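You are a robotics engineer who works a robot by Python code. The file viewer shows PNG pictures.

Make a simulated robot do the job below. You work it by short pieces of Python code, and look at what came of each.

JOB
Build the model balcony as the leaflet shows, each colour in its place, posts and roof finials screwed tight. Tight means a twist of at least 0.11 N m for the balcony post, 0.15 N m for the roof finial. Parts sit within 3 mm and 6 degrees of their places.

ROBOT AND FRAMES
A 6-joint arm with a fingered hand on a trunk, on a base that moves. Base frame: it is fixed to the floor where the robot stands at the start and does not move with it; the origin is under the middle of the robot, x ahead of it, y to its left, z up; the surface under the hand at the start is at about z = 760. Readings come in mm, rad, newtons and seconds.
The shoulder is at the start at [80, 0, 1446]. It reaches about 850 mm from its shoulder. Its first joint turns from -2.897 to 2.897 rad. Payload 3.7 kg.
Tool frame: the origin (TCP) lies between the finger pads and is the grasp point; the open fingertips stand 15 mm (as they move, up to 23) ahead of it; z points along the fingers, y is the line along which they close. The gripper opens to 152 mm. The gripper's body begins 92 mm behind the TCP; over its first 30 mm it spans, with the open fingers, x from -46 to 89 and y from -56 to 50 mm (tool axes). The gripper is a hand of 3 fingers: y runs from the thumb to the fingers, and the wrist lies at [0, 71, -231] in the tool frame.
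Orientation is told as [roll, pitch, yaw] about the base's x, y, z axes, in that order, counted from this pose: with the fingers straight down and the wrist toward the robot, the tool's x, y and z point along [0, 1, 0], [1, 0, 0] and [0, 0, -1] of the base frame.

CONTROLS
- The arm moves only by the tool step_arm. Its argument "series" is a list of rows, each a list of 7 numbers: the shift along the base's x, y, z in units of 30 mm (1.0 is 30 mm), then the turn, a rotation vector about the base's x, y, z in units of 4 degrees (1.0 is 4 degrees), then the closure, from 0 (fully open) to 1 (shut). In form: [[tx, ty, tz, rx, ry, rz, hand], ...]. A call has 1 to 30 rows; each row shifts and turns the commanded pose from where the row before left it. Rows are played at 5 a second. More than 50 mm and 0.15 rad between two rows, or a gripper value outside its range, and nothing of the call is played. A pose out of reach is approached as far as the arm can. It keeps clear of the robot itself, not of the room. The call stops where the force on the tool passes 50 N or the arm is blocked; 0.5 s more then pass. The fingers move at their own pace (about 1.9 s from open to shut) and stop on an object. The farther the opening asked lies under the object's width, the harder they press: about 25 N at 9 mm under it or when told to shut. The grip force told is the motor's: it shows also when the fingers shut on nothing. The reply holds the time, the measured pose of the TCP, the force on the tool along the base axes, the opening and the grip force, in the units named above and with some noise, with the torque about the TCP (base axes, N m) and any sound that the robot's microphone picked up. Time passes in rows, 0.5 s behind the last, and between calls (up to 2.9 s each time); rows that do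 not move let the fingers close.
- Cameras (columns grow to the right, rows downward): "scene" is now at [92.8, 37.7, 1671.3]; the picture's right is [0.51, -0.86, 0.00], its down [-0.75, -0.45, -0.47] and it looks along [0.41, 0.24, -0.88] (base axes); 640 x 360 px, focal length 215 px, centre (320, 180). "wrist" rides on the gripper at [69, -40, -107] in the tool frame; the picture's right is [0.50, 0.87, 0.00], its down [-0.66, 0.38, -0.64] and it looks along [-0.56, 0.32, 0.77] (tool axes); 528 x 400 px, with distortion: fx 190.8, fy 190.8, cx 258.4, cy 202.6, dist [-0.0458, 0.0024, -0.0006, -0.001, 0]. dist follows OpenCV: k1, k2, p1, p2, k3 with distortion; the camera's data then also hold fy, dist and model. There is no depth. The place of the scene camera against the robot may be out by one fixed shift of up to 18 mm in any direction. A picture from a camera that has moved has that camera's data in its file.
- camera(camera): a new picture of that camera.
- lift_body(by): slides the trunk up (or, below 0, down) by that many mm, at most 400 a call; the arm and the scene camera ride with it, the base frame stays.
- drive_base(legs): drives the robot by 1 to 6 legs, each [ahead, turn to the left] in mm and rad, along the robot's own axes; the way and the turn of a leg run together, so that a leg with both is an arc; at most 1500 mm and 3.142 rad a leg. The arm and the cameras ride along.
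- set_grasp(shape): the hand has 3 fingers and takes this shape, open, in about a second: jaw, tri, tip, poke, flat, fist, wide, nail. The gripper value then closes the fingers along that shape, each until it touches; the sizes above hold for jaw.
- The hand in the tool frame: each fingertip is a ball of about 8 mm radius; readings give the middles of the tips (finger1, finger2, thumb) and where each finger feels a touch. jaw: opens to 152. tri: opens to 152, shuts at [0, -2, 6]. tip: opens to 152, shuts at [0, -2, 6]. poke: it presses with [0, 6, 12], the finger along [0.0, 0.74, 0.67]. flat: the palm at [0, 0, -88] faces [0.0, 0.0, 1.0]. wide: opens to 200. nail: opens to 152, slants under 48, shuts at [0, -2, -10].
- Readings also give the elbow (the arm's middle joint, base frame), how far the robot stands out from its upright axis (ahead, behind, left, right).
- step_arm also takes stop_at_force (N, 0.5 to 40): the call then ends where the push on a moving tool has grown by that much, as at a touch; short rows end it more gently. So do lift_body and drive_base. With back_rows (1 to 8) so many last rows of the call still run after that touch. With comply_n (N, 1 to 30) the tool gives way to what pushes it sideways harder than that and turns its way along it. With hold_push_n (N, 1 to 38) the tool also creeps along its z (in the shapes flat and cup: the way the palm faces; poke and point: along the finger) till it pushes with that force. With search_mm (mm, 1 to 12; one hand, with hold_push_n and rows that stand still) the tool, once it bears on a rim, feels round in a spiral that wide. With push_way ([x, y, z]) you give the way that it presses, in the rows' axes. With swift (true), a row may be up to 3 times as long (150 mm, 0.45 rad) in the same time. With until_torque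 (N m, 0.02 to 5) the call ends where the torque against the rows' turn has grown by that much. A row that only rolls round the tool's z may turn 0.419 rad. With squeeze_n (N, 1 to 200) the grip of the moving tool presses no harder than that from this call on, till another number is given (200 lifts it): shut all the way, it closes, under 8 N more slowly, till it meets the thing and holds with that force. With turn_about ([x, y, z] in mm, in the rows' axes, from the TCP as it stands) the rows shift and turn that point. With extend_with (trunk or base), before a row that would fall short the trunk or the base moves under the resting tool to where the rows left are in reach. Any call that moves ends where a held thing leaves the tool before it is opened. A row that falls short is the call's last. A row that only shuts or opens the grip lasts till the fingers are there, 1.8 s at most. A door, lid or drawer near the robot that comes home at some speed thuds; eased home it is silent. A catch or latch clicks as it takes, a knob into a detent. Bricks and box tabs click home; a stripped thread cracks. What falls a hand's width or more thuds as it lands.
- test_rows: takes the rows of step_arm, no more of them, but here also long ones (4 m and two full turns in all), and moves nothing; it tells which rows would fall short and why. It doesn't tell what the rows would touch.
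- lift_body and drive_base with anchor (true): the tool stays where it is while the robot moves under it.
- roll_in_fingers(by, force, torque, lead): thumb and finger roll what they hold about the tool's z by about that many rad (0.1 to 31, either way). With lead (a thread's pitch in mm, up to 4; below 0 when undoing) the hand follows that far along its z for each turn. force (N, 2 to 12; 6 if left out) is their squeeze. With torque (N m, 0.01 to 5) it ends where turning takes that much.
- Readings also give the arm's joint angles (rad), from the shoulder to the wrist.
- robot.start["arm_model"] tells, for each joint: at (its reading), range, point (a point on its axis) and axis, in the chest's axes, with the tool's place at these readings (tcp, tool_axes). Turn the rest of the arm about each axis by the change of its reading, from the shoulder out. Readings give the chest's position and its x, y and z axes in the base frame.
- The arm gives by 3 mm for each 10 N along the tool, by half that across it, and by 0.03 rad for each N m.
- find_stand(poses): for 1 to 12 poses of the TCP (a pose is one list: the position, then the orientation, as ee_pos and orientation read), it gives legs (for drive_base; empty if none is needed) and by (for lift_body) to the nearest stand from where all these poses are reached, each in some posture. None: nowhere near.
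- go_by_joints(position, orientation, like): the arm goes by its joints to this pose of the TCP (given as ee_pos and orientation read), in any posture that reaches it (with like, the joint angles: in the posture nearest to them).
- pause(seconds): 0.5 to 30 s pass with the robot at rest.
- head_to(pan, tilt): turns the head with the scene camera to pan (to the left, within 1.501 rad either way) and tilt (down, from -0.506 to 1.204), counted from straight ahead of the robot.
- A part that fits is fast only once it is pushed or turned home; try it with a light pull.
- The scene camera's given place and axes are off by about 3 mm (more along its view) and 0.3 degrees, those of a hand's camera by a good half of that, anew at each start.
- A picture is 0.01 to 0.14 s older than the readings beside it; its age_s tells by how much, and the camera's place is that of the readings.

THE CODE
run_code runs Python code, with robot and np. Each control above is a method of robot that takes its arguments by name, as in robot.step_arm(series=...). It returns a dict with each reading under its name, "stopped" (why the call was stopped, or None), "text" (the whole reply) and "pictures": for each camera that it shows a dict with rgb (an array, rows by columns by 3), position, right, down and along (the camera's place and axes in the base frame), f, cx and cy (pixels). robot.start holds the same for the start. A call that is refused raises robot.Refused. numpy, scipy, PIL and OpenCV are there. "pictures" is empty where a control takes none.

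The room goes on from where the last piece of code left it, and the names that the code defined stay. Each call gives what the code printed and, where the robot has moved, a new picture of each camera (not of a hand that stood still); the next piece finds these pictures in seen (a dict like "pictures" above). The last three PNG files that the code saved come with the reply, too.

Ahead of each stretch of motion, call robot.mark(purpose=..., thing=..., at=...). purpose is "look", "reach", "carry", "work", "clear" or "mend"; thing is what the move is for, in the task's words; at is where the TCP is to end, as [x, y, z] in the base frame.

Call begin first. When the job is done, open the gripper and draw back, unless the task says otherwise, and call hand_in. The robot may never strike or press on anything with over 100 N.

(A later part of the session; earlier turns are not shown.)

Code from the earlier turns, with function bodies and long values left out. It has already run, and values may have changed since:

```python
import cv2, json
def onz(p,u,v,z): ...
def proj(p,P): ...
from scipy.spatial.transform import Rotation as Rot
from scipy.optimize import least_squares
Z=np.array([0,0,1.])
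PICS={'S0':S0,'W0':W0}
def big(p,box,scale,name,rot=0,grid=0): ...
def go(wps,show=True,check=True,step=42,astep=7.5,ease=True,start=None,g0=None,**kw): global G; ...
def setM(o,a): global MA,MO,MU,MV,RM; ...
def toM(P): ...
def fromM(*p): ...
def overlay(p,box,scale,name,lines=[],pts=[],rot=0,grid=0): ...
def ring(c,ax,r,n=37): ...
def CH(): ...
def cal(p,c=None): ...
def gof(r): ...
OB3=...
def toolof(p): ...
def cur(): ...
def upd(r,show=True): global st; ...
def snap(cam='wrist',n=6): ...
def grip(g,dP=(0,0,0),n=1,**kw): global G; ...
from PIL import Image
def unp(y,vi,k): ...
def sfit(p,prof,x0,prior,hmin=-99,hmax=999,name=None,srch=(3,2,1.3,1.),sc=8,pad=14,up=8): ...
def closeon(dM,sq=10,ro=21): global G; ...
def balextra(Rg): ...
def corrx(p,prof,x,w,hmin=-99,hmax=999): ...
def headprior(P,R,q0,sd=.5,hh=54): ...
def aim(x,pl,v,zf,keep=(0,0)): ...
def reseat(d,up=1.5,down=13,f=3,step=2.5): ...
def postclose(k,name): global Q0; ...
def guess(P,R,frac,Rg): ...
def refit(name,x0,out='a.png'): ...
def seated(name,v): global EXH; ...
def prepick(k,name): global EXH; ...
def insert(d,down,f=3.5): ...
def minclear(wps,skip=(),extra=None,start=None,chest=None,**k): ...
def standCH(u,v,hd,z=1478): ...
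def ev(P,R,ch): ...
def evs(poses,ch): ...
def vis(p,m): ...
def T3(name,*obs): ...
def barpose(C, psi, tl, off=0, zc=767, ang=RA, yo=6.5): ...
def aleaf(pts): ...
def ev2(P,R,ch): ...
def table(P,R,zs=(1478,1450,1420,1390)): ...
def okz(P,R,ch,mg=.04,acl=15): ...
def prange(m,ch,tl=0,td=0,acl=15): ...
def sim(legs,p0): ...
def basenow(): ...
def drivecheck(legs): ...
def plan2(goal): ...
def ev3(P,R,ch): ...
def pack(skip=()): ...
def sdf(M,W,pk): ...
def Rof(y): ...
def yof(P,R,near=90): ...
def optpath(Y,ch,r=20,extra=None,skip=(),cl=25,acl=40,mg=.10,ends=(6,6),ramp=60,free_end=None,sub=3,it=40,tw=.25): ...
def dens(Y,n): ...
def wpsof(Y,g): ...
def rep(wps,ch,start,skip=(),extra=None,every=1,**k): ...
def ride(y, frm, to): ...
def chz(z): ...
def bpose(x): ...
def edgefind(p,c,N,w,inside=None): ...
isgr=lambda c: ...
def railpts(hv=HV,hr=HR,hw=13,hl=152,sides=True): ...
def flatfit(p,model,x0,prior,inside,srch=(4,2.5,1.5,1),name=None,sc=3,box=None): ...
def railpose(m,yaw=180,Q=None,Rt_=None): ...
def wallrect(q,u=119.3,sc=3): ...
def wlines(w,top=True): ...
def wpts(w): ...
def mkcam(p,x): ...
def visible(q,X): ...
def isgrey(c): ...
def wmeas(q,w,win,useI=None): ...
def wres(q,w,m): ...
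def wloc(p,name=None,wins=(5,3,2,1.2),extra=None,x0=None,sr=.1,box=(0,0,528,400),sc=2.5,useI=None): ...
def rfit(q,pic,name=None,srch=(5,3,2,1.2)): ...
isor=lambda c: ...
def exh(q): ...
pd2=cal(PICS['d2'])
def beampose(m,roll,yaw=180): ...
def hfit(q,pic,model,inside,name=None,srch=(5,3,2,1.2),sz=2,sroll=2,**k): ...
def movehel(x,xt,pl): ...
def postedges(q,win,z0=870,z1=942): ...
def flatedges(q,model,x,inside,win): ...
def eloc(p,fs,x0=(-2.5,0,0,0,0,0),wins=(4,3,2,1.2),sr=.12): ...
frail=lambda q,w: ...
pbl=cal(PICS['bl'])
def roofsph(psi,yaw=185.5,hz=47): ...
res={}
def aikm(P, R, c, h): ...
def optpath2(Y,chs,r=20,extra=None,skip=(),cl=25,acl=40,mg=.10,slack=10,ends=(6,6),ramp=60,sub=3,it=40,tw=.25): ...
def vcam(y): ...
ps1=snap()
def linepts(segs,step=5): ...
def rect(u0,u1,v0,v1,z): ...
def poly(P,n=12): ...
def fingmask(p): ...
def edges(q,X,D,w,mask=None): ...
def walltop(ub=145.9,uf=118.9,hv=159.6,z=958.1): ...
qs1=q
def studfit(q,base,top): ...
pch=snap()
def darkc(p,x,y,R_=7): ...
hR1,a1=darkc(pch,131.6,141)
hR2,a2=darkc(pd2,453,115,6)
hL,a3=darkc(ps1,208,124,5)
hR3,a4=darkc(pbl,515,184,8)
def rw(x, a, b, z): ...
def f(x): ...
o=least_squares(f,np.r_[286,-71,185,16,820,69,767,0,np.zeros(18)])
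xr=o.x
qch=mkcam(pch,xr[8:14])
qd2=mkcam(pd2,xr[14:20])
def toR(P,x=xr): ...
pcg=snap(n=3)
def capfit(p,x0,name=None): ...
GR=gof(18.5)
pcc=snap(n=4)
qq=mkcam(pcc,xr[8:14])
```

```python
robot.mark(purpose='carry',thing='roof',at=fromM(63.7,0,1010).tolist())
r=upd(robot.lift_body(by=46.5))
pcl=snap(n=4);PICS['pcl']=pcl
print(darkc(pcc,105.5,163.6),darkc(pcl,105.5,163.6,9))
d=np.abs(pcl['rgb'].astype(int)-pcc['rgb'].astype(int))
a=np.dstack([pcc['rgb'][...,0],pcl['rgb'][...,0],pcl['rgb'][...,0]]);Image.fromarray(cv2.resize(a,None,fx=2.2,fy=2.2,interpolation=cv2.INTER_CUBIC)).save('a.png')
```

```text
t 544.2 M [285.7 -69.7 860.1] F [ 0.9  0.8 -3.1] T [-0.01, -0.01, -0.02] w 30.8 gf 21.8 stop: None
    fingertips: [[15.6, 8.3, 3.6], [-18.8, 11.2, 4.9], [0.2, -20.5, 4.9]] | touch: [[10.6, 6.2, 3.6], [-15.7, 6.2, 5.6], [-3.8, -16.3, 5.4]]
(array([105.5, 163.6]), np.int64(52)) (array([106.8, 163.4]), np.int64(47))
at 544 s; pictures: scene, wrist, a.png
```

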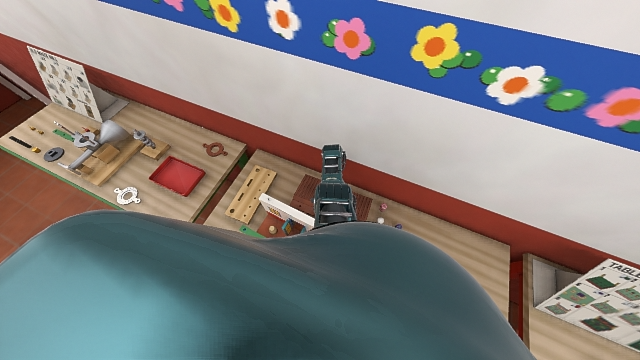

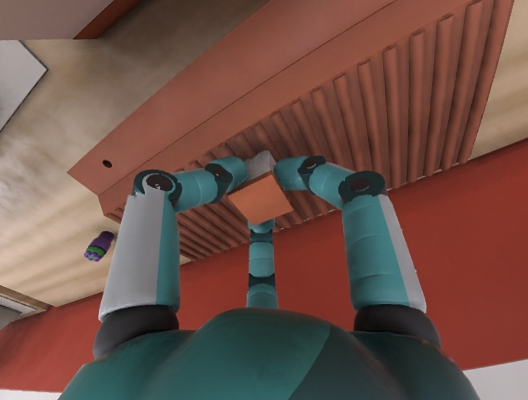

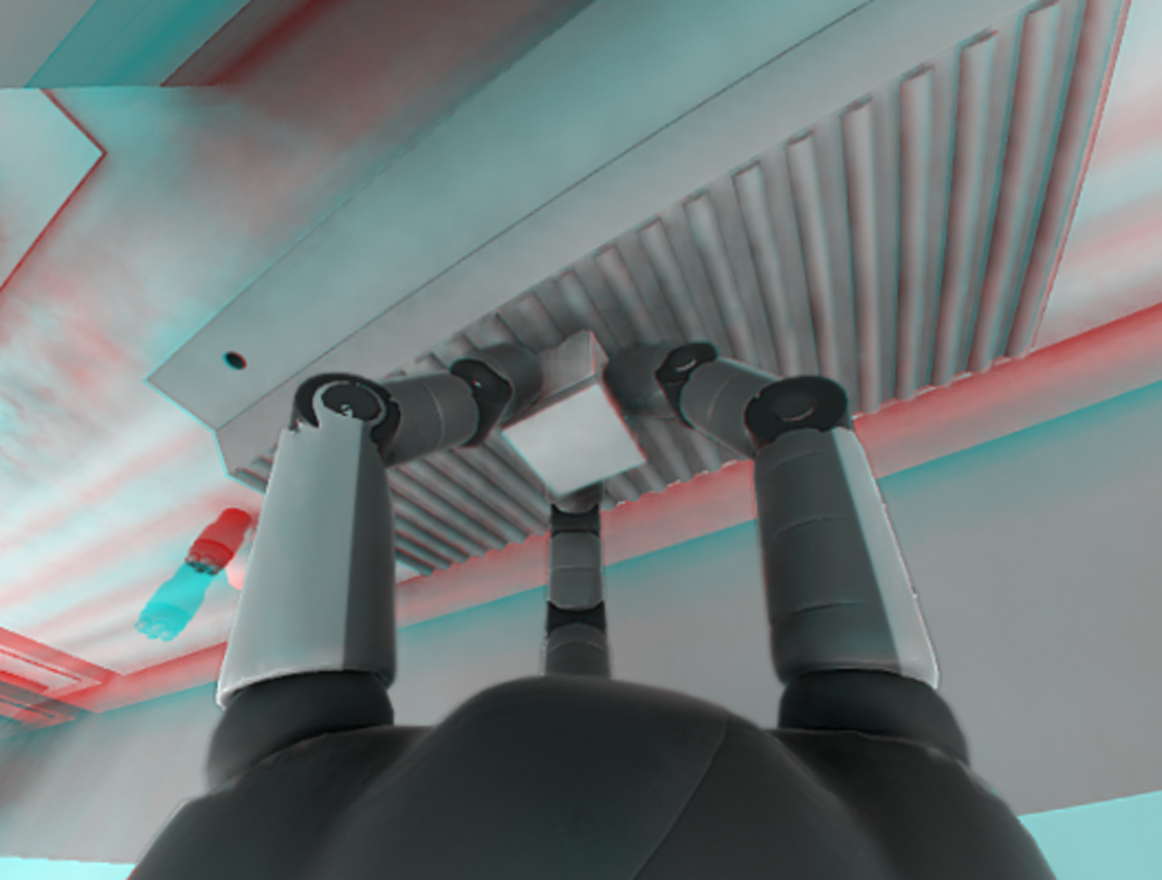

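```python
ZF=xr[6]
qg=mkcam(pcg,xr[8:14])
# tie the reference picture to the roof by hole and cap
print(proj(qg,rw(xr,xr[5],120+xr[7],ZF)),darkc(pcg,105.5,162.5)[0])
def roofh(a): return np.interp(a,[-90,35,51.7,85],[-1,13,0,0])
def bp(q,px,py):
    z=ZF
    for i in range(6): a=toR(onz(q,px,py,z));z=ZF+roofh(a[0])
    return a
for pt in ((508,0),(495,45),(480,105),(467,153),(65.5,172.5),(85,186),(193,260),(440,166),(280,228)): print(pt,bp(qg,*pt))
for pt in ((444,0),(438,70),(432,133),(202,235),(165,212),(400,149)): print(pt,bp(qch,*pt))
big(pcg,(400,0,528,190),5,'a.png',grid=10)
```

```text
[[105.8 162. ]] [105.7 162.5]
(508, 0) [  24.1 -166.8  779.7]
(495, 45) [   2.5 -164.6  777.3]
(480, 105) [ -37.6 -163.8  772.8]
(467, 153) [ -84.2 -163.3  767.6]
(65.5, 172.5) [ 82.6 164.8 768. ]
(85, 186) [ 63.8 163.6 768. ]
(193, 260) [-86.  158.1 767.4]
(440, 166) [ -87.2 -141.   767.3]
(280, 228) [-87.1  24.4 767.3]
(444, 0) [  29.3 -165.4  780.3]
(438, 70) [ -19.1 -163.8  774.9]
(432, 133) [ -84.7 -163.1  767.6]
(202, 235) [-88.4 157.4 767.1]
(165, 212) [-20.  161.8 774.8]
(400, 149) [ -87.5 -129.9  767.2]
at 544 s; pictures: a.png
```

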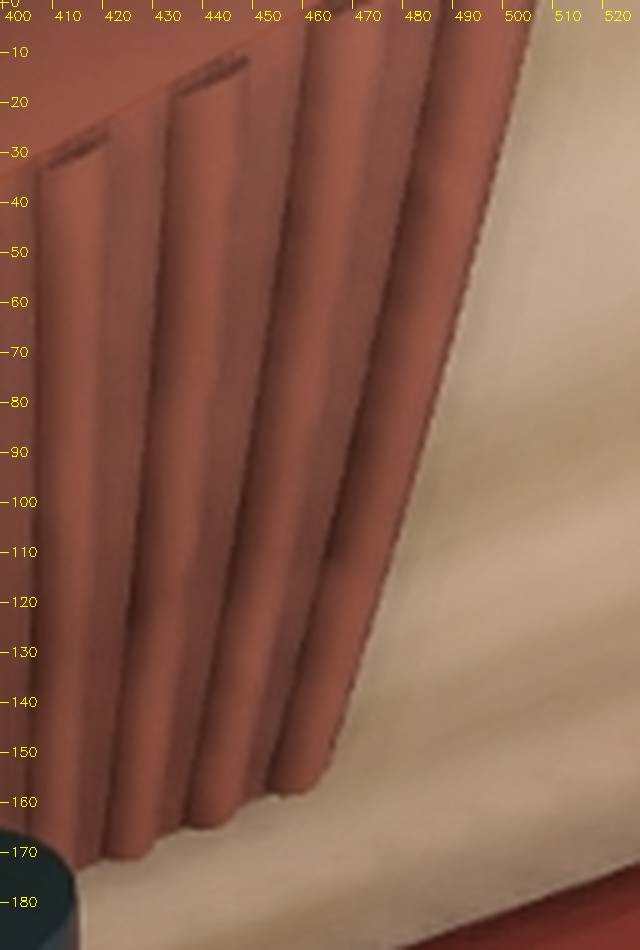

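```python
Q=[];D=[];K=[]
for t in np.linspace(0,2*np.pi,20,endpoint=False):n=np.array([np.cos(t),np.sin(t),0]);Q.append([68.5,120.2,0]+4.2*n);D.append([-n[1],n[0],0]);K.append(0)
for b in np.arange(-30,161,4.):Q.append([84.3,b,0]);D.append([0,1,0]);K.append(1)
for a in np.arange(55,82,2.):Q.append([a,164.3,0]);D.append([-1,0,0]);K.append(2)
for a in np.arange(-78,12,2.5):Q.append([a,-164,roofh(a)]);D.append([1,0,14/125]);K.append(3)
hc_=xr[4]-ZF
for s in np.linspace(-12,12,9):
    for k,(qq_,dd) in enumerate((([15.9,s,hc_],[0,1,0]),([s,15.9,hc_],[-1,0,0]),([-15.9,s,hc_],[0,-1,0]),([s,-15.9,hc_],[1,0,0]))):Q.append(qq_);D.append(dd);K.append(4+k)
for b in np.r_[np.arange(-155,-112,2.),np.arange(-30,12,2.),np.arange(100,152,3.)]:Q.append([-87,b,-.7]);D.append([0,-1,0]);K.append(8)
Q,D,K=np.array(Q,float),np.array(D,float),np.array(K);D/=np.linalg.norm(D,axis=1)[:,None]
xg=np.array([xr[0],xr[1],ZF,xr[2],0,0]);B_,Rr_=bpose(xg)
mk=fingmask(pcg)
for it in range(2):
    tg,N,ok=edges(qg,B_+Q@Rr_.T,D@Rr_.T,(2.5,1.5)[it],mk)
    for k in range(1,9):
        i=(K==k)&ok;nn=np.cross(D[K==k][0],[0,0,1]);nn/=np.linalg.norm(nn)
        if i.sum()<3:print('few',k);continue
        e=np.array([(Rr_.T@(onz(qg,*t_,(B_+Rr_@q_)[2])-B_)-q_)@nn for t_,q_ in zip(tg[i],Q[i])]);s_=Q[i]@D[K==k][0]
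        co=np.polyfit(s_,e,1) if k in(1,3,8) else [0,np.median(e)]
        Q[K==k]+=np.outer(np.polyval(co,Q[K==k]@D[K==k][0]),nn)
        if it:print(k,i.sum(),np.round(Q[K==k][[0,-1]],1).tolist(),'sd %.2f'%np.std(e-np.polyval(co,s_)))
ROOF=(Q,D,K)
def rooffit(q,x0,name=None,srch=(4,2.5,1.5,1.2),pr=(4,4,4,2,2,2)):
    Q,D,K=ROOF;x=np.array(x0,float);mk=fingmask(q);wt=np.where(K==8,1.2,.5)
    for w in srch:
        B,Rr=bpose(x);tg,N,ok=edges(q,B+Q@Rr.T,D@Rr.T,w,mk)
        def f(x):
            B,Rr=bpose(x);return np.r_[((proj(q,B+Q[ok]@Rr.T)-tg[ok])*N[ok]).sum(1)/wt[ok],(x-x0)/pr]
        o=least_squares(f,x,loss='soft_l1',f_scale=.8);x=o.x
    rs_=o.fun[:ok.sum()]*wt[ok];print('roof',np.round(x,2).tolist(),'sd',np.round(np.sqrt(np.diag(np.linalg.inv(o.jac.T@o.jac))),2).tolist())
    print('   ',{int(k):(int((K[ok]==k).sum()),round(float(rs_[K[ok]==k].mean()),2)) for k in np.unique(K[ok])})
    if name:
        B,Rr=bpose(x);overlay(q,(0,0,528,300),2.4,name,[],list((B+Q@Rr.T)[ok]))
    return x
def intool(q,pic,x):
    P,R=toolof(pic);c0=cal(pic);Rc=np.array([q['right'],q['down'],q['along']]).T@np.linalg.inv(np.array([c0['right'],c0['down'],c0['along']]).T)
    R2=Rc@R;P2=q['position']+Rc@(P-c0['position']);B,Rr=bpose(x);return R2.T@(B-P2),R2.T@Rr
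def fromtool(q,pic,Qt,Rt):
    P,R=toolof(pic);c0=cal(pic);Rc=np.array([q['right'],q['down'],q['along']]).T@np.linalg.inv(np.array([c0['right'],c0['down'],c0['along']]).T)
    R2=Rc@R;P2=q['position']+Rc@(P-c0['position']);return np.r_[toM(P2+R2@Qt),Rot.from_matrix(RM.T@R2@Rt).as_euler('ZYX',degrees=True)]
x=rooffit(qg,xg);QT,RTl=intool(qg,pcg,x);print(QT)
for p in(pcc,pcl):
    q=mkcam(p,xr[8:14]);x=rooffit(q,fromtool(q,p,QT,RTl),'a.png');QT,RTl=intool(q,p,x);print(QT)
r=robot.camera(camera='wrist');print(r['text'])
```

```text
1 48 [[84.7, -30.0, 0.0], [84.6, 158.0, 0.0]] sd 0.10
2 14 [[55.0, 165.8, 0.0], [81.0, 165.8, 0.0]] sd 0.15
3 36 [[-78.0, -162.0, 0.3], [9.5, -165.6, 10.1]] sd 0.10
4 9 [[15.4, -12.0, 52.5], [15.4, 12.0, 52.5]] sd 0.10
5 8 [[-12.0, 16.4, 52.5], [12.0, 16.4, 52.5]] sd 0.09
6 5 [[-16.5, -12.0, 52.5], [-16.5, 12.0, 52.5]] sd 0.09
7 9 [[-12.0, -15.9, 52.5], [12.0, -15.9, 52.5]] sd 0.54
8 57 [[-85.8, -155.0, -0.7], [-86.4, 151.0, -0.7]] sd 1.06
roof [285.06, -70.38, 768.01, 184.94, -0.03, 0.0] sd [0.05, 0.07, 0.08, 0.04, 0.09, 0.04]
    {0: (20, -0.33), 1: (48, -0.03), 2: (14, -0.09), 3: (36, 0.0), 4: (9, 0.1), 5: (8, -0.1), 6: (5, 0.01), 7: (9, 0.06), 8: (57, 0.01)}
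[ 2.6 -0.6 44.5]
roof [285.16, -70.37, 769.88, -175.23, 0.24, -0.42] sd [0.05, 0.08, 0.08, 0.04, 0.09, 0.05]
    {0: (20, -0.26), 1: (47, -0.02), 2: (14, -0.08), 3: (36, 0.0), 4: (9, 0.04), 5: (7, -0.14), 6: (4, -0.03), 7: (5, -0.08), 8: (61, 0.04)}
[ 1.2 -0.1 43.1]
roof [286.03, -71.03, 818.97, -175.07, 0.36, -1.14] sd [0.06, 0.09, 0.08, 0.04, 0.09, 0.05]
    {0: (20, -0.25), 1: (44, -0.01), 2: (14, -0.08), 3: (36, -0.02), 4: (8, 0.05), 5: (8, -0.19), 6: (4, -0.08), 7: (5, 0.0), 8: (58, 0.11)}
[ 1.   0.1 42.6]
taken
at 544 s; pictures: a.png
```

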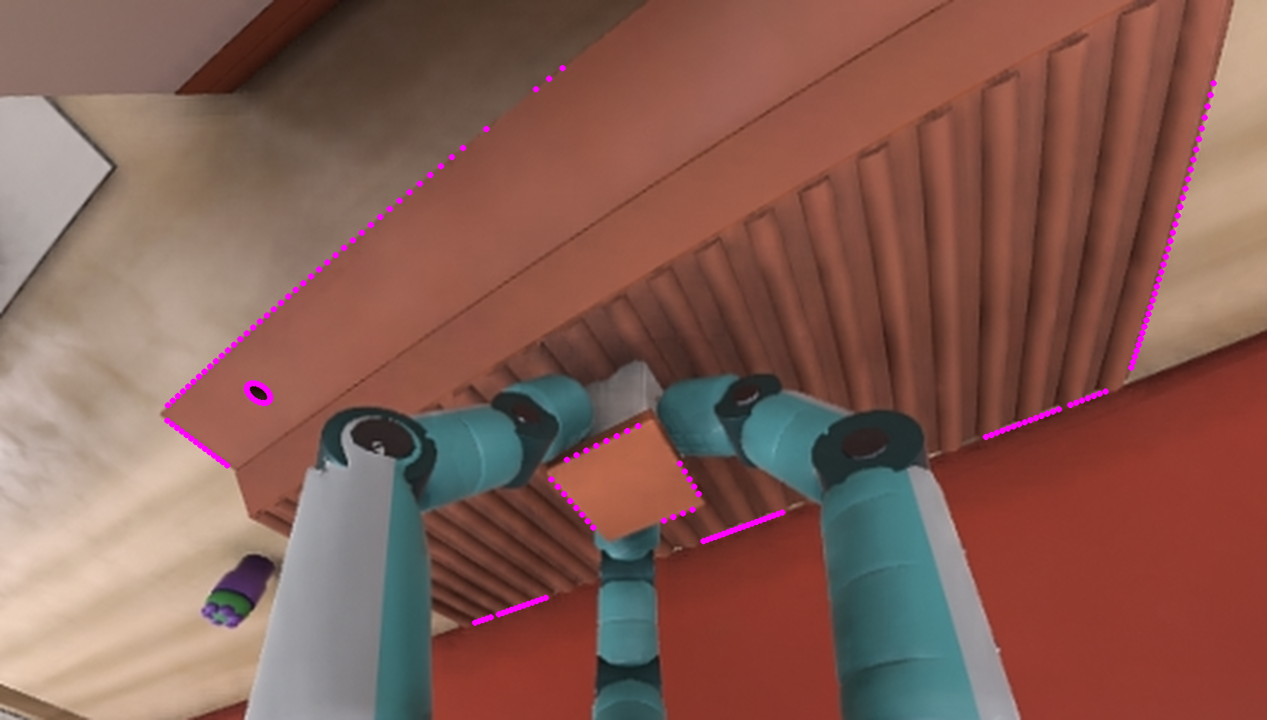

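```python
def roofsph2():
    S=[[a,b,-3,6] for a in np.linspace(-82,79,7) for b in np.linspace(-160,160,13)]+[[32,b,7,7] for b in np.linspace(-160,160,5)]
    S=np.array(S,float);S[:,:3]=QT+S[:,:3]@RTl.T;return S
def toolfor(x,corr=(0,0,0)):
    B,Rr=bpose(x);R=Rr@RTl.T;return B-R@QT-RM@np.array(corr,float),R
ex=roofsph2();OB3.pop('roof',None);OB3.pop('chim',None)
Pe,Re=toolfor([63.7-25,0,976.5+9+9,0,0,0]);ye=yof(Pe,Re,near=210);y0=yof(*cur(),near=35);print(np.round(y0,1),np.round(ye,1))
Y=res[35.5].copy();Y[0]=y0;Y[-1]=ye;Y[-2,0]-=15;Y[-3,0]-=8
Yr=optpath2(Y,CH(),r=20,extra=ex,cl=27,acl=35,mg=.08,slack=9,ends=(20,9),it=60,tw=1.0)
print(np.round(Yr).astype(int))
rep(wpsof(Yr[1:],GR),CH(),cur(),extra=ex,every=2,g0=GR,step=36,astep=6.5)
```

```text
[285.7 -69.7 860.1  34.8   0.3   0. ] [  38.     0.  1037.1  210.1    0.3    1.2]
cost 17.3 in 18 s, 10 it
[[ 286  -70  860   35    0    0]
 [ 278   31  894   37    3    2]
 [ 265  122  935   41    6    6]
 [ 245  195  976   48    8   10]
 [ 213  239  997   62    9   12]
 [ 184  256 1002   83    6   12]
 [ 163  263 1017  105    3    8]
 [ 152  265 1036  126    1    3]
 [ 140  247 1049  146    0    0]
 [ 120  206 1058  164    0    0]
 [  93  146 1063  180    0    0]
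 [  65   75 1059  195    0    1]
 [  38    0 1037  210    0    1]]
0 [285, -51, 866, 35, 1, 0] lim 0.12 dq 0.00 e277 (38, 'room') [(39, 'room', 'neck'), (40, 'wall', 'held')]
2 [279, 16, 888, 37, 2, 2] lim 0.10 dq 0.06 e272 (46, 'room') [(32, 'wall', 'held'), (44, 'room', 'held')]
4 [272, 80, 915, 39, 4, 4] lim 0.10 dq 0.06 e264 (59, 'room') [(32, 'wall', 'held'), (38, 'room', 'held')]
6 [261, 143, 947, 43, 7, 7] lim 0.10 dq 0.06 e254 (78, 'room') [(31, 'wall', 'held'), (32, 'room', 'held')]
8 [242, 200, 979, 50, 8, 10] lim 0.09 dq 0.05 e237 (106, 'room') [(27, 'room', 'held'), (32, 'wall', 'held')]
10 [213, 239, 997, 62, 9, 12] lim 0.08 dq 0.06 e214 (146, 'room') [(28, 'room', 'held'), (29, 'wall', 'held')]
12 [193, 252, 1000, 75, 7, 12] lim 0.09 dq 0.08 e198 (174, 'room') [(28, 'wall', 'held'), (29, 'room', 'held')]
14 [178, 258, 1005, 88, 6, 11] lim 0.08 dq 0.09 e185 (196, 'room') [(27, 'wall', 'held'), (34, 'room', 'held')]
16 [166, 262, 1013, 100, 4, 9] lim 0.08 dq 0.10 e174 (215, 'room') [(29, 'wall', 'held'), (44, 'room', 'held')]
18 [159, 264, 1024, 113, 2, 7] lim 0.09 dq 0.11 e166 (230, 'room') [(27, 'wall', 'held'), (51, 'beamP', 'held')]
20 [153, 265, 1035, 125, 1, 3] lim 0.11 dq 0.11 e159 (242, 'room') [(30, 'beamP', 'held'), (31, 'wall', 'held')]
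22 [146, 258, 1044, 138, 0, 1] lim 0.09 dq 0.14 e148 (258, 'room') [(33, 'wall', 'held'), (35, 'beamP', 'held')]
24 [137, 241, 1052, 150, 0, 0] lim 0.09 dq 0.14 e137 (232, 'beamP') [(31, 'wsL', 'held'), (42, 'wall', 'held')]
26 [122, 210, 1058, 163, 0, 0] lim 0.09 dq 0.16 e125 (195, 'beamP') [(31, 'wsL', 'held'), (49, 'wall', 'held')]
28 [102, 165, 1062, 176, 0, 0] lim 0.10 dq 0.17 e112 (162, 'beamP') [(35, 'wsL', 'held'), (52, 'wall', 'held')]
30 [78, 109, 1061, 188, 0, 0] lim 0.13 dq 0.15 e98 (138, 'beamP') [(33, 'wsL', 'held'), (51, 'wall', 'held')]
32 [54, 47, 1053, 201, 0, 1] lim 0.22 dq 0.12 e84 (133, 'beamP') [(26, 'wsL', 'held'), (33, 'wsR', 'held')]
34 [38, 0, 1037, 210, 0, 1] lim 0.11 dq 0.07 e70 (161, 'wedge9') [(16, 'wsL', 'held'), (16, 'wsR', 'held')]
at 544 s; pictures: none, as the robot has not moved
```

```python
r=go(wpsof(Yr[1:8],GR),step=38,astep=7)
p=snap(n=3);PICS['pcm']=p;q=mkcam(p,np.zeros(6));x=rooffit(q,fromtool(q,p,QT,RTl),'a.png',srch=(6,4,2.5,1.5,1.2));print(intool(q,p,x)[0],np.round(fromtool(q,p,QT,RTl),2))
```

```text
t 548.9 M [ 152.8  264.4 1033.3] F [-0.1  0.  -3.3] T [0.02, 0.02, -0.01] w 30.3 gf 21.8 stop: None
    fingertips: [[15.6, 8.3, 3.6], [-17.8, 9.9, 4.9], [0.2, -20.5, 4.9]] | touch: [[11.2, 5.8, 3.4], [-16.6, 5.4, 4.7], [-2.6, -16.2, 4.7]]
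roof [150.63, 267.12, 993.92, -83.65, 3.32, 0.72] sd [0.11, 0.08, 0.1, 0.05, 0.13, 0.06]
    {0: (20, -0.31), 1: (47, -0.12), 2: (14, 0.09), 3: (29, 0.2), 4: (9, 0.4), 5: (8, -0.23), 6: (4, -0.86), 7: (5, -0.62), 8: (39, -0.74)}
[ 1.2  0.2 41.3] [150.8 267.2 992.6 -83.7   2.8  -0.3]
at 549 s; pictures: scene, wrist, a.png
```

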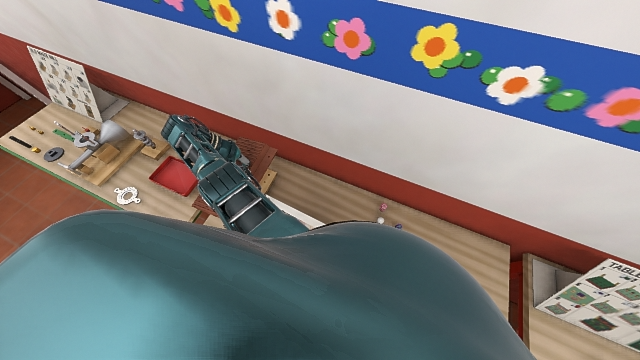

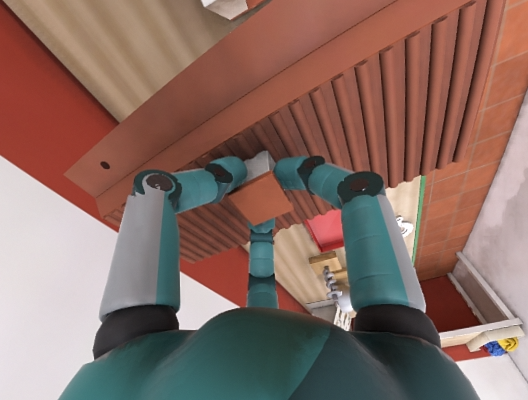

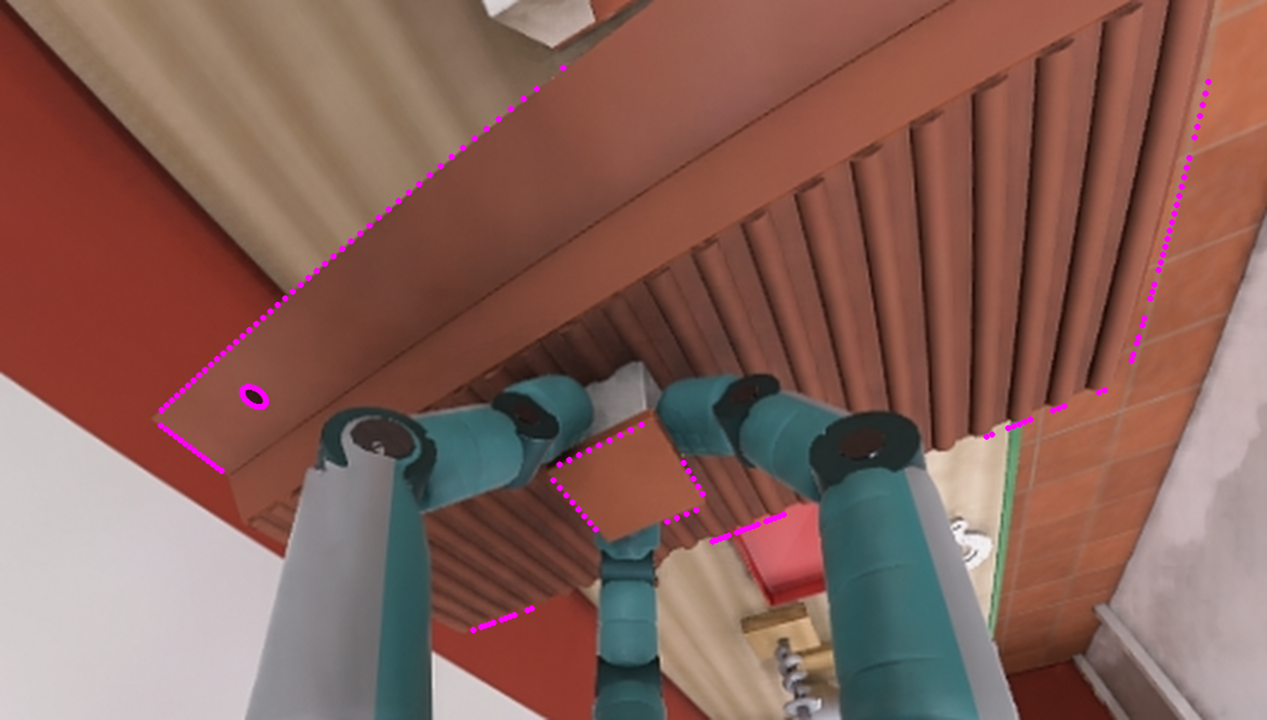

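```python
Yb=Yr[8:].copy();Yb[-1,2]+=1.5
r=go(wpsof(Yb,GR),step=38,astep=7)
p=snap();prp=p;PICS['prp']=p;q=mkcam(p,np.array([-1,0,-.5,0,0,0]));x=rooffit(q,fromtool(q,p,QT,RTl),'a.png',srch=(6,4,2.5,1.5,1.2));print(intool(q,p,x)[0],np.round(fromtool(q,p,QT,RTl),2))
L=[poly(rect(118.9,146.2,-159.6,159.6,958.1),30)]+[ring(fromM(132.2,120,z),Z,3) for z in(958.1,976.3)]
overlay(q,(30,0,300,200),4.5,'b.png',L,grid=20)
```

```text
t 552.9 M [  39.1   -1.  1039. ] F [-0.6  0.1 -3.1] T [-0.0, 0.05, -0.01] w 30.4 gf 22.5 stop: None
    fingertips: [[15.6, 8.3, 3.6], [-17.8, 9.9, 4.9], [-0.5, -20.4, 5.3]] | touch: [[11.4, 6.2, 3.8], [-16.3, 6.2, 5.0], [-3.5, -15.5, 5.3]]
roof [36.98, -1.27, 997.25, -0.3, -0.39, 1.23] sd [0.05, 0.11, 0.08, 0.04, 0.1, 0.05]
    {0: (20, -0.25), 1: (47, 0.01), 2: (14, -0.11), 3: (36, -0.01), 4: (6, -0.04), 5: (3, -0.19), 6: (3, 0.14), 7: (5, 0.11), 8: (54, 0.07)}
[-0.2 -0.5 43.2] [ 37.1  -2.6 997.8  -0.1  -0.   -0.3]
at 553 s; pictures: scene, wrist, a.png, b.png
```

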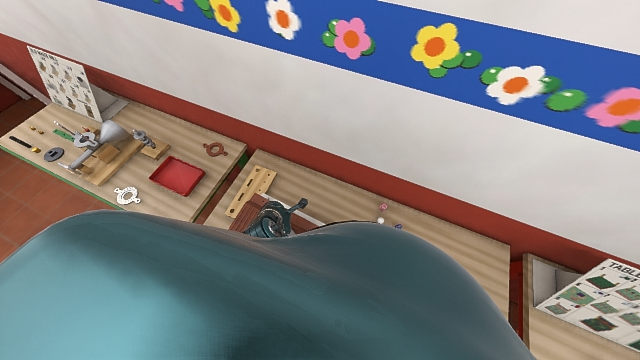

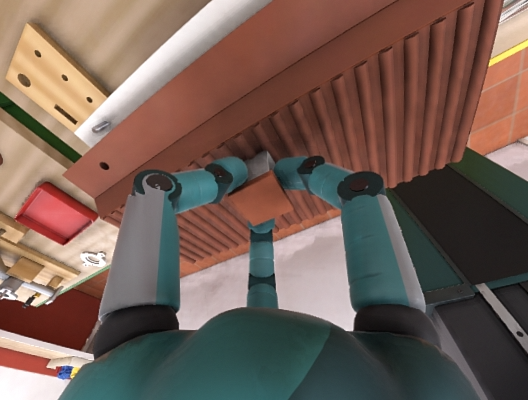

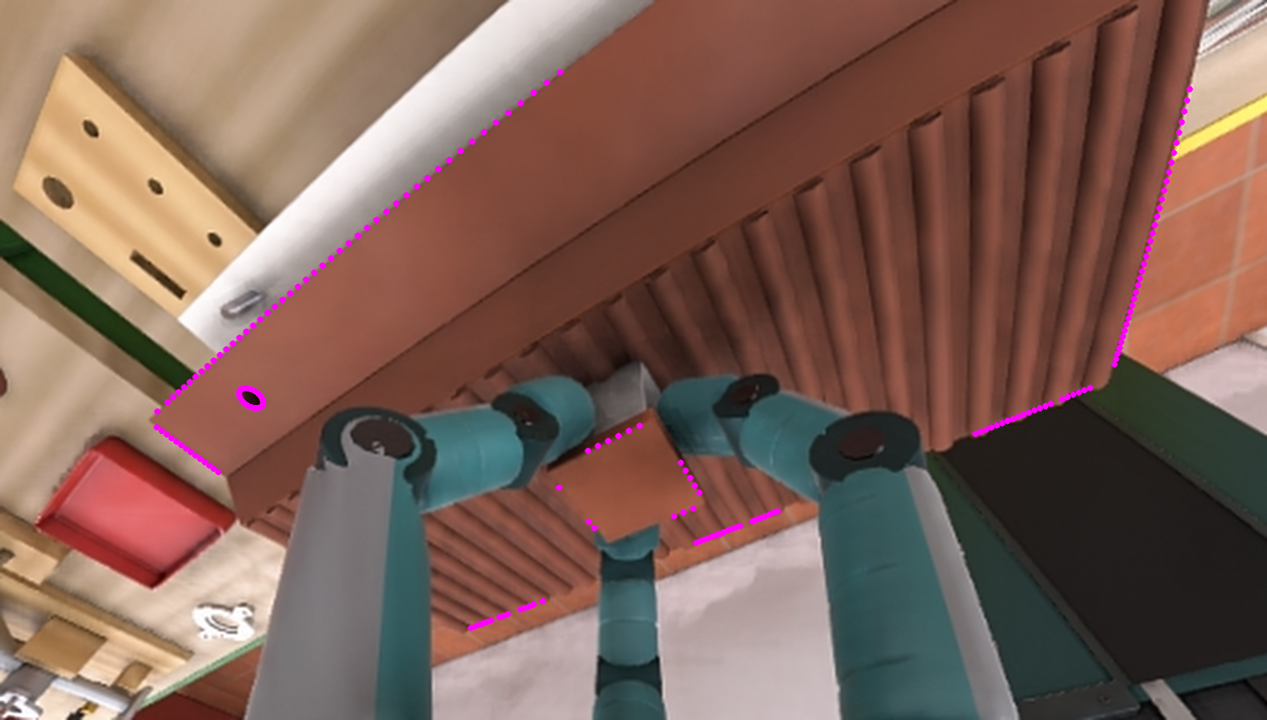

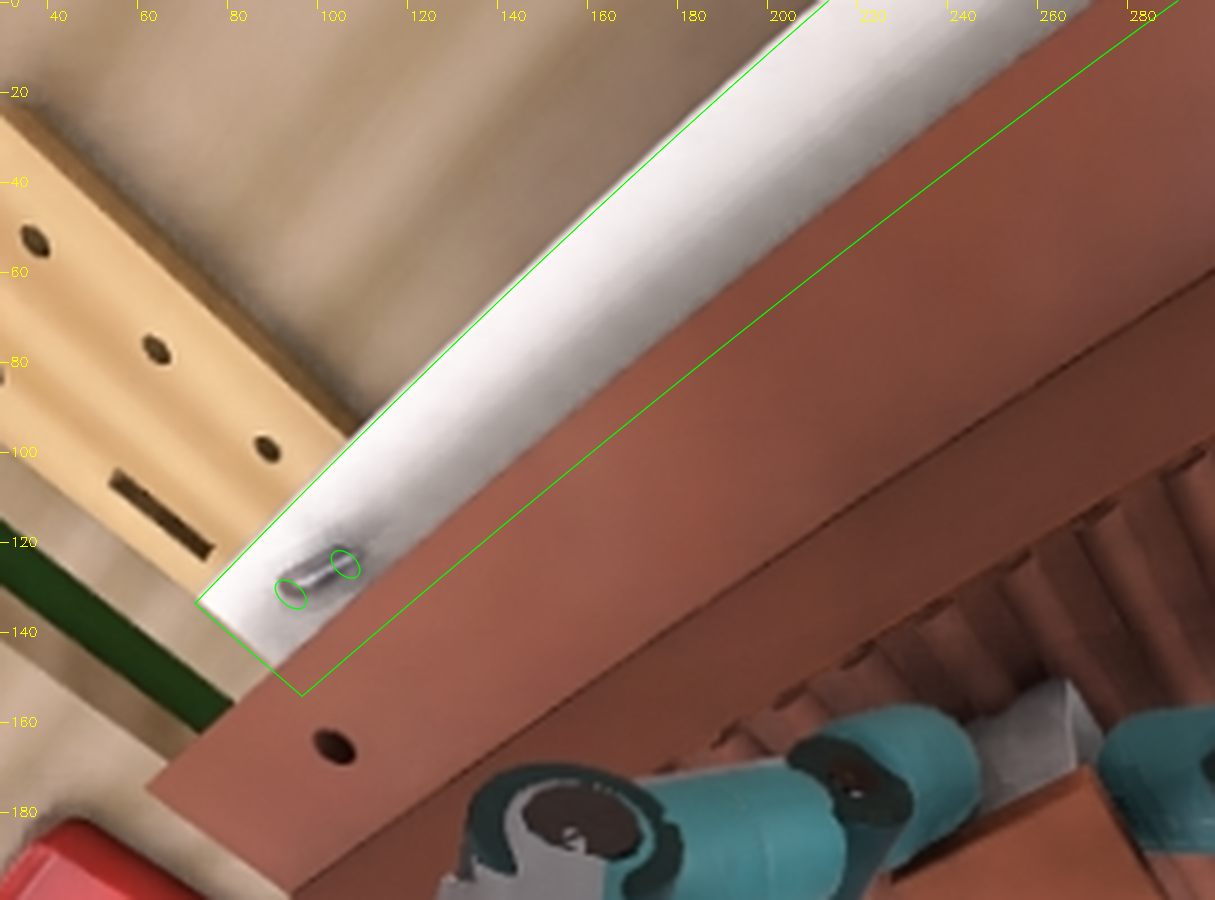

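```python
def walloc(p,x0,stud=None,parts=(1,2),sz=1.,vmin=-200):
    x=np.array(x0,float);mk=fingmask(p);X,D,K=walltop(146.2)
    sel=np.isin(K,parts)&(toM(X)[:,1]>vmin)
    im=p['rgb'].astype(float)
    for w in (3,2,1.2):
        q=mkcam(p,x);tg,N,ok=edges(q,X,D,w,mk);ok&=sel
        ins=np.clip(np.round(np.nan_to_num(proj(q,X+.0)*0+proj(q,X+3*np.cross(Z,D)))).astype(int),0,[527,399]);col=im[ins[:,1],ins[:,0]];ok&=(col.min(1)>150)&(np.ptp(col,axis=1)<35)
        def f(x):
            q=mkcam(p,x);e=[] if stud is None else np.concatenate([(proj(q,fromM(m))[0]-px)/.4 for m,px in stud])
            return np.r_[((proj(q,X[ok])-tg[ok])*N[ok]).sum(1)/.6,e,(x[:3]-x0[:3])/[2,2,sz],x[3:6]/.12]
        o=least_squares(f,x,loss='soft_l1',f_scale=.8);x=o.x
    print('corr',np.round(x,2).tolist(),{int(k):(int((K[ok]==k).sum()),round(float(o.fun[:ok.sum()][K[ok]==k].mean()*.6),2)) for k in np.unique(K[ok])},np.round(o.fun[ok.sum():],1).tolist(),'sd',np.round(np.sqrt(np.diag(np.linalg.inv(o.jac.T@o.jac))),2).tolist())
    q=mkcam(p,x);q['corr']=x[:3];q['x']=x;return q
qp=walloc(prp,np.array([-1.5,-.5,-.7,0,0,0]))
overlay(qp,(65,105,120,150),18,'a.png',L,grid=5)
x=rooffit(qp,fromtool(qp,prp,QT,RTl),srch=(6,4,2.5,1.5,1.2));B,Rr=bpose(x);print([toM(B+Rr@[68.5,s,-9]) for s in(120,-120)])
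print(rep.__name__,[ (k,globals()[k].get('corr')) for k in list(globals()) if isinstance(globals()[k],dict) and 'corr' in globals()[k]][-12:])
```

```text
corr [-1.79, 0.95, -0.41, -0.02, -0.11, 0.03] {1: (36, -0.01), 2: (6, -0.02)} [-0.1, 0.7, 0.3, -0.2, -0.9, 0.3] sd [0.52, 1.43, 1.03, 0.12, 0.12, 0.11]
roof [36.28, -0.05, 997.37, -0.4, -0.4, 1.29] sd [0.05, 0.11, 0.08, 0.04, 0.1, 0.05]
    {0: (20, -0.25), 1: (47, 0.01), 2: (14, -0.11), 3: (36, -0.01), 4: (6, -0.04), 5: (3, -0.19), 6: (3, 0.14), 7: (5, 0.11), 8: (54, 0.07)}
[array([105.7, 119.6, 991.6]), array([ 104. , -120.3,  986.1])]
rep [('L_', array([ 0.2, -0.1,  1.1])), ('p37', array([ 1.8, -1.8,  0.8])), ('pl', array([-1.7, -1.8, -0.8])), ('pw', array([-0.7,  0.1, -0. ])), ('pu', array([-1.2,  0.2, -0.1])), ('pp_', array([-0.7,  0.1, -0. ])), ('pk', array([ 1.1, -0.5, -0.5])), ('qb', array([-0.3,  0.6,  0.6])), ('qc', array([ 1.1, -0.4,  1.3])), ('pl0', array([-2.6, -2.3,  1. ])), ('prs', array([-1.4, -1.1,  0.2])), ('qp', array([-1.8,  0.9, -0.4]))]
at 553 s; pictures: a.png
```

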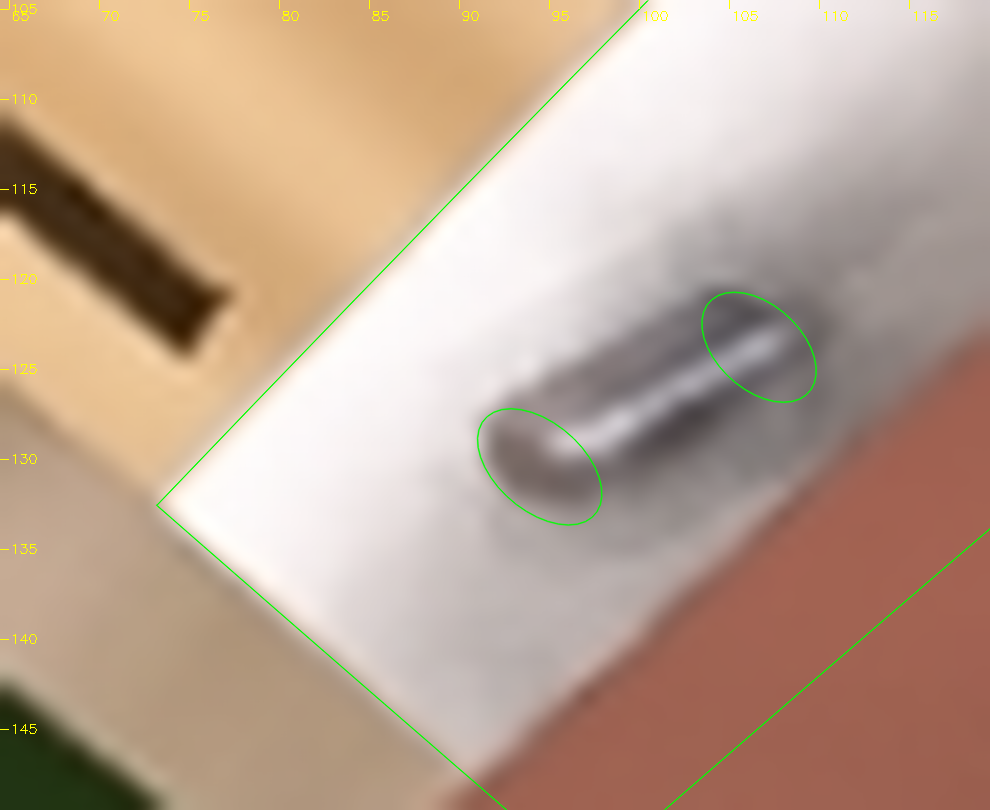

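```python
QT,RTl=intool(qp,prp,x)
def darkc2(p,x,y,R_):
    x0,y0=int(round(x)),int(round(y));a=p['rgb'][y0-R_:y0+R_+1,x0-R_:x0+R_+1,0].astype(float);bg=np.median(np.r_[a[0],a[-1],a[:,0],a[:,-1]]);lo=a.min()
    w=np.clip((bg*.8-a)/(bg*.8-(lo+.35*(bg-lo))),0,1);yy,xx=np.mgrid[-R_:R_+1,-R_:R_+1];return np.array([x0+(w*xx).sum()/w.sum(),y0+(w*yy).sum()/w.sum()])
RK=[(37.5,53.5,6),(64.3,77.3,6),(89,99.5,5),(24,80,9)]
RKP=[onz(qp,*darkc2(prp,*k),772) for k in RK];print([toM(k) for k in RKP])
xt=np.array([63.7,0,976.5+9+3,0,0,0])
Pt,Rt=movehel(x,xt,qp);print(np.round(yof(Pt,Rt,near=210),1))
Pm=(Pt+cur()[0])/2+[0,0,2.5]
r=go([(Pm,Rt,GR),(Pt,Rt,GR)],step=12)
p=snap();prq=p;PICS['prq']=p
def rackloc(p,x0):
    x=np.array(x0,float);ob=[]
    for P_,k in zip(RKP,RK):
        c=proj(mkcam(p,x),P_)[0]
        if c.min()>k[2]+2:ob.append((P_,darkc2(p,*darkc2(p,*c,k[2]),k[2])))
    o=least_squares(lambda x:np.r_[np.concatenate([(proj(mkcam(p,x),P_)[0]-c)/.15 for P_,c in ob]),(x[:3]-x0[:3])/[1.2,1.2,.8],(x[3:]-x0[3:])/.08],x);x=o.x
    print('corr',np.round(x,2).tolist(),np.round(o.fun,1).tolist());q=mkcam(p,x);q['corr']=x[:3];q['x']=x;return q
q=rackloc(p,qp['x']);x2=rooffit(q,fromtool(q,p,QT,RTl),'a.png');B,Rr=bpose(x2);print([toM(B+Rr@[68.5,s,-9]) for s in(120,-120)],intool(q,p,x2)[0])
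```

```text
[array([294.8, 277.5, 772. ]), array([249. , 272.9, 772. ]), array([203.8, 268.6, 772. ]), array([290.9, 343.1, 772. ])]
[  66.8   -0.  1030.1  210.2   -0.3   -0.5]
t 554.2 M [  64.9    0.7 1030.1] F [-0.3  0.2 -3.2] T [0.0, 0.01, -0.01] w 30.4 gf 22.4 stop: None
    fingertips: [[15.6, 8.3, 3.6], [-18.4, 9.7, 3.5], [-0.2, -21.0, 5.1]] | touch: [[11.3, 6.1, 4.8], [-16.0, 5.8, 3.9], [-3.0, -16.5, 4.8]]
corr [-1.32, -0.32, -0.82, 0.0, -0.12, 0.1] [0.1, -0.4, 1.4, 1.2, -0.8, -0.5, -0.6, -0.5, 0.4, -1.1, -0.5, 0.3, -0.1, 0.9]
roof [62.17, -0.25, 988.08, -0.1, 0.34, 0.63] sd [0.06, 0.1, 0.08, 0.04, 0.1, 0.05]
    {0: (20, -0.28), 1: (47, 0.02), 2: (14, -0.11), 3: (36, 0.01), 4: (7, -0.13), 5: (5, -0.19), 6: (4, -0.11), 7: (5, 0.01), 8: (56, 0.01)}
[array([130.8, 119.7, 980. ]), array([ 130.4, -120.3,  977.4])] [-0.5 -0.3 43.1]
at 554 s; pictures: scene, wrist, a.png
```

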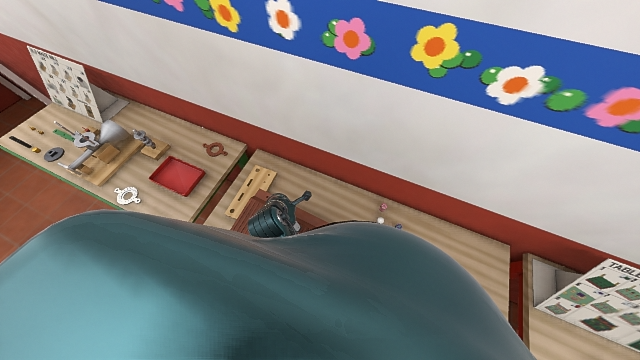

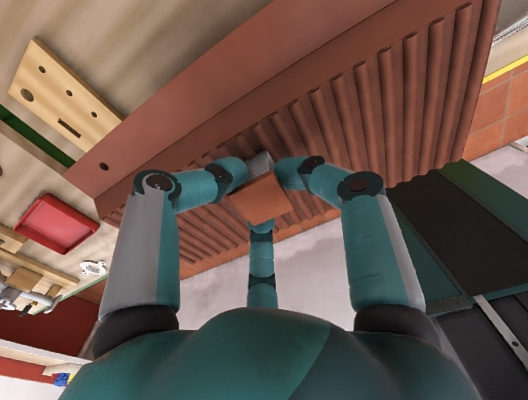

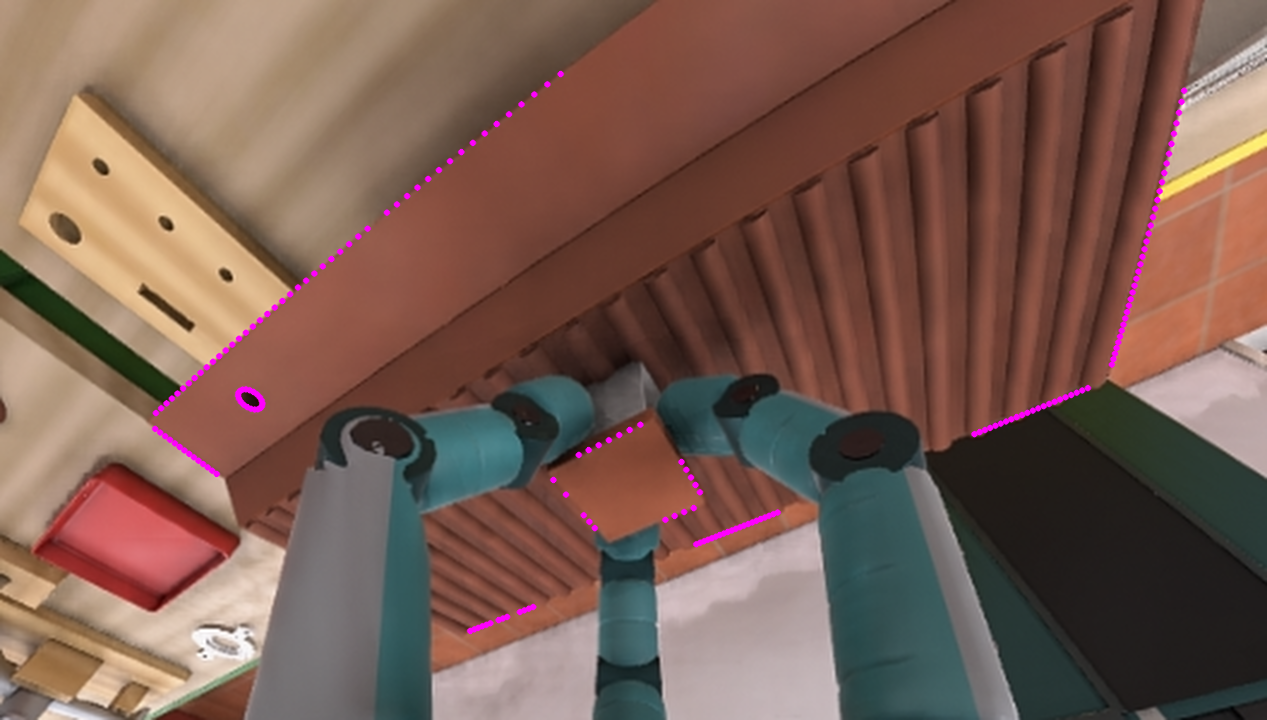

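```python
QT,RTl=intool(q,prq,x2)
rows=[[*(RM@np.array([1.6,.3,0])/30).tolist(),0,0,0,GR],[0,0,0,0,0,0,GR]]+[[0,0,-2.9/30,0,0,0,GR]]*8
r=upd(robot.step_arm(series=rows,stop_at_force=2))
p=snap();prr=p;PICS['prr']=p
q3=rackloc(p,q['x']);x3=rooffit(q3,fromtool(q3,p,QT,RTl),'a.png',srch=(6,4,2.5,1.5,1.2));B,Rr=bpose(x3);print([toM(B+Rr@[68.5,s,-9]) for s in(120,-120)],intool(q3,p,x3)[0])
big(p,(80,145,125,185),16,'b.png',grid=5)
```

```text
t 557.0 M [  67.3    1.7 1010.1] F [-0.  -0.6 -1.7] T [-0.04, -0.06, 0.01] w 31.3 gf 22.5 stop: stopped in row 10: the force on the tool changed by as much as was asked; the commanded pose now lies on the row's line, as far along as the tool got
    fingertips: [[15.6, 8.3, 3.6], [-18.4, 9.7, 3.5], [0.2, -20.7, 4.9]] | touch: [[11.1, 6.0, 3.7], [-16.2, 6.5, 4.0], [-3.1, -16.5, 5.1]] | stopped in row 10: the force on the tool changed by as much as was asked; the commanded pose now lies on the row's line, as far along as the tool got
corr [-1.68, -0.46, -1.27, -0.0, -0.07, 0.13] [-0.4, -0.4, 0.8, 0.6, -0.9, -0.2, 0.6, -0.1, -0.3, -0.1, -0.6, -0.1, 0.6, 0.3]
roof [64.43, 0.35, 967.92, -0.19, -0.14, -0.12] sd [0.05, 0.11, 0.09, 0.04, 0.09, 0.05]
    {0: (20, -0.53), 1: (48, -0.03), 2: (12, -0.03), 3: (36, 0.02), 4: (9, 0.0), 5: (5, 0.41), 6: (3, -0.16), 7: (5, 0.29), 8: (58, -0.07)}
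[array([133.4, 120.1, 958.8]), array([ 132.6, -119.9,  959.3])] [-0.2 -0.4 42.9]
at 557 s; pictures: scene, wrist, a.png, b.png
```

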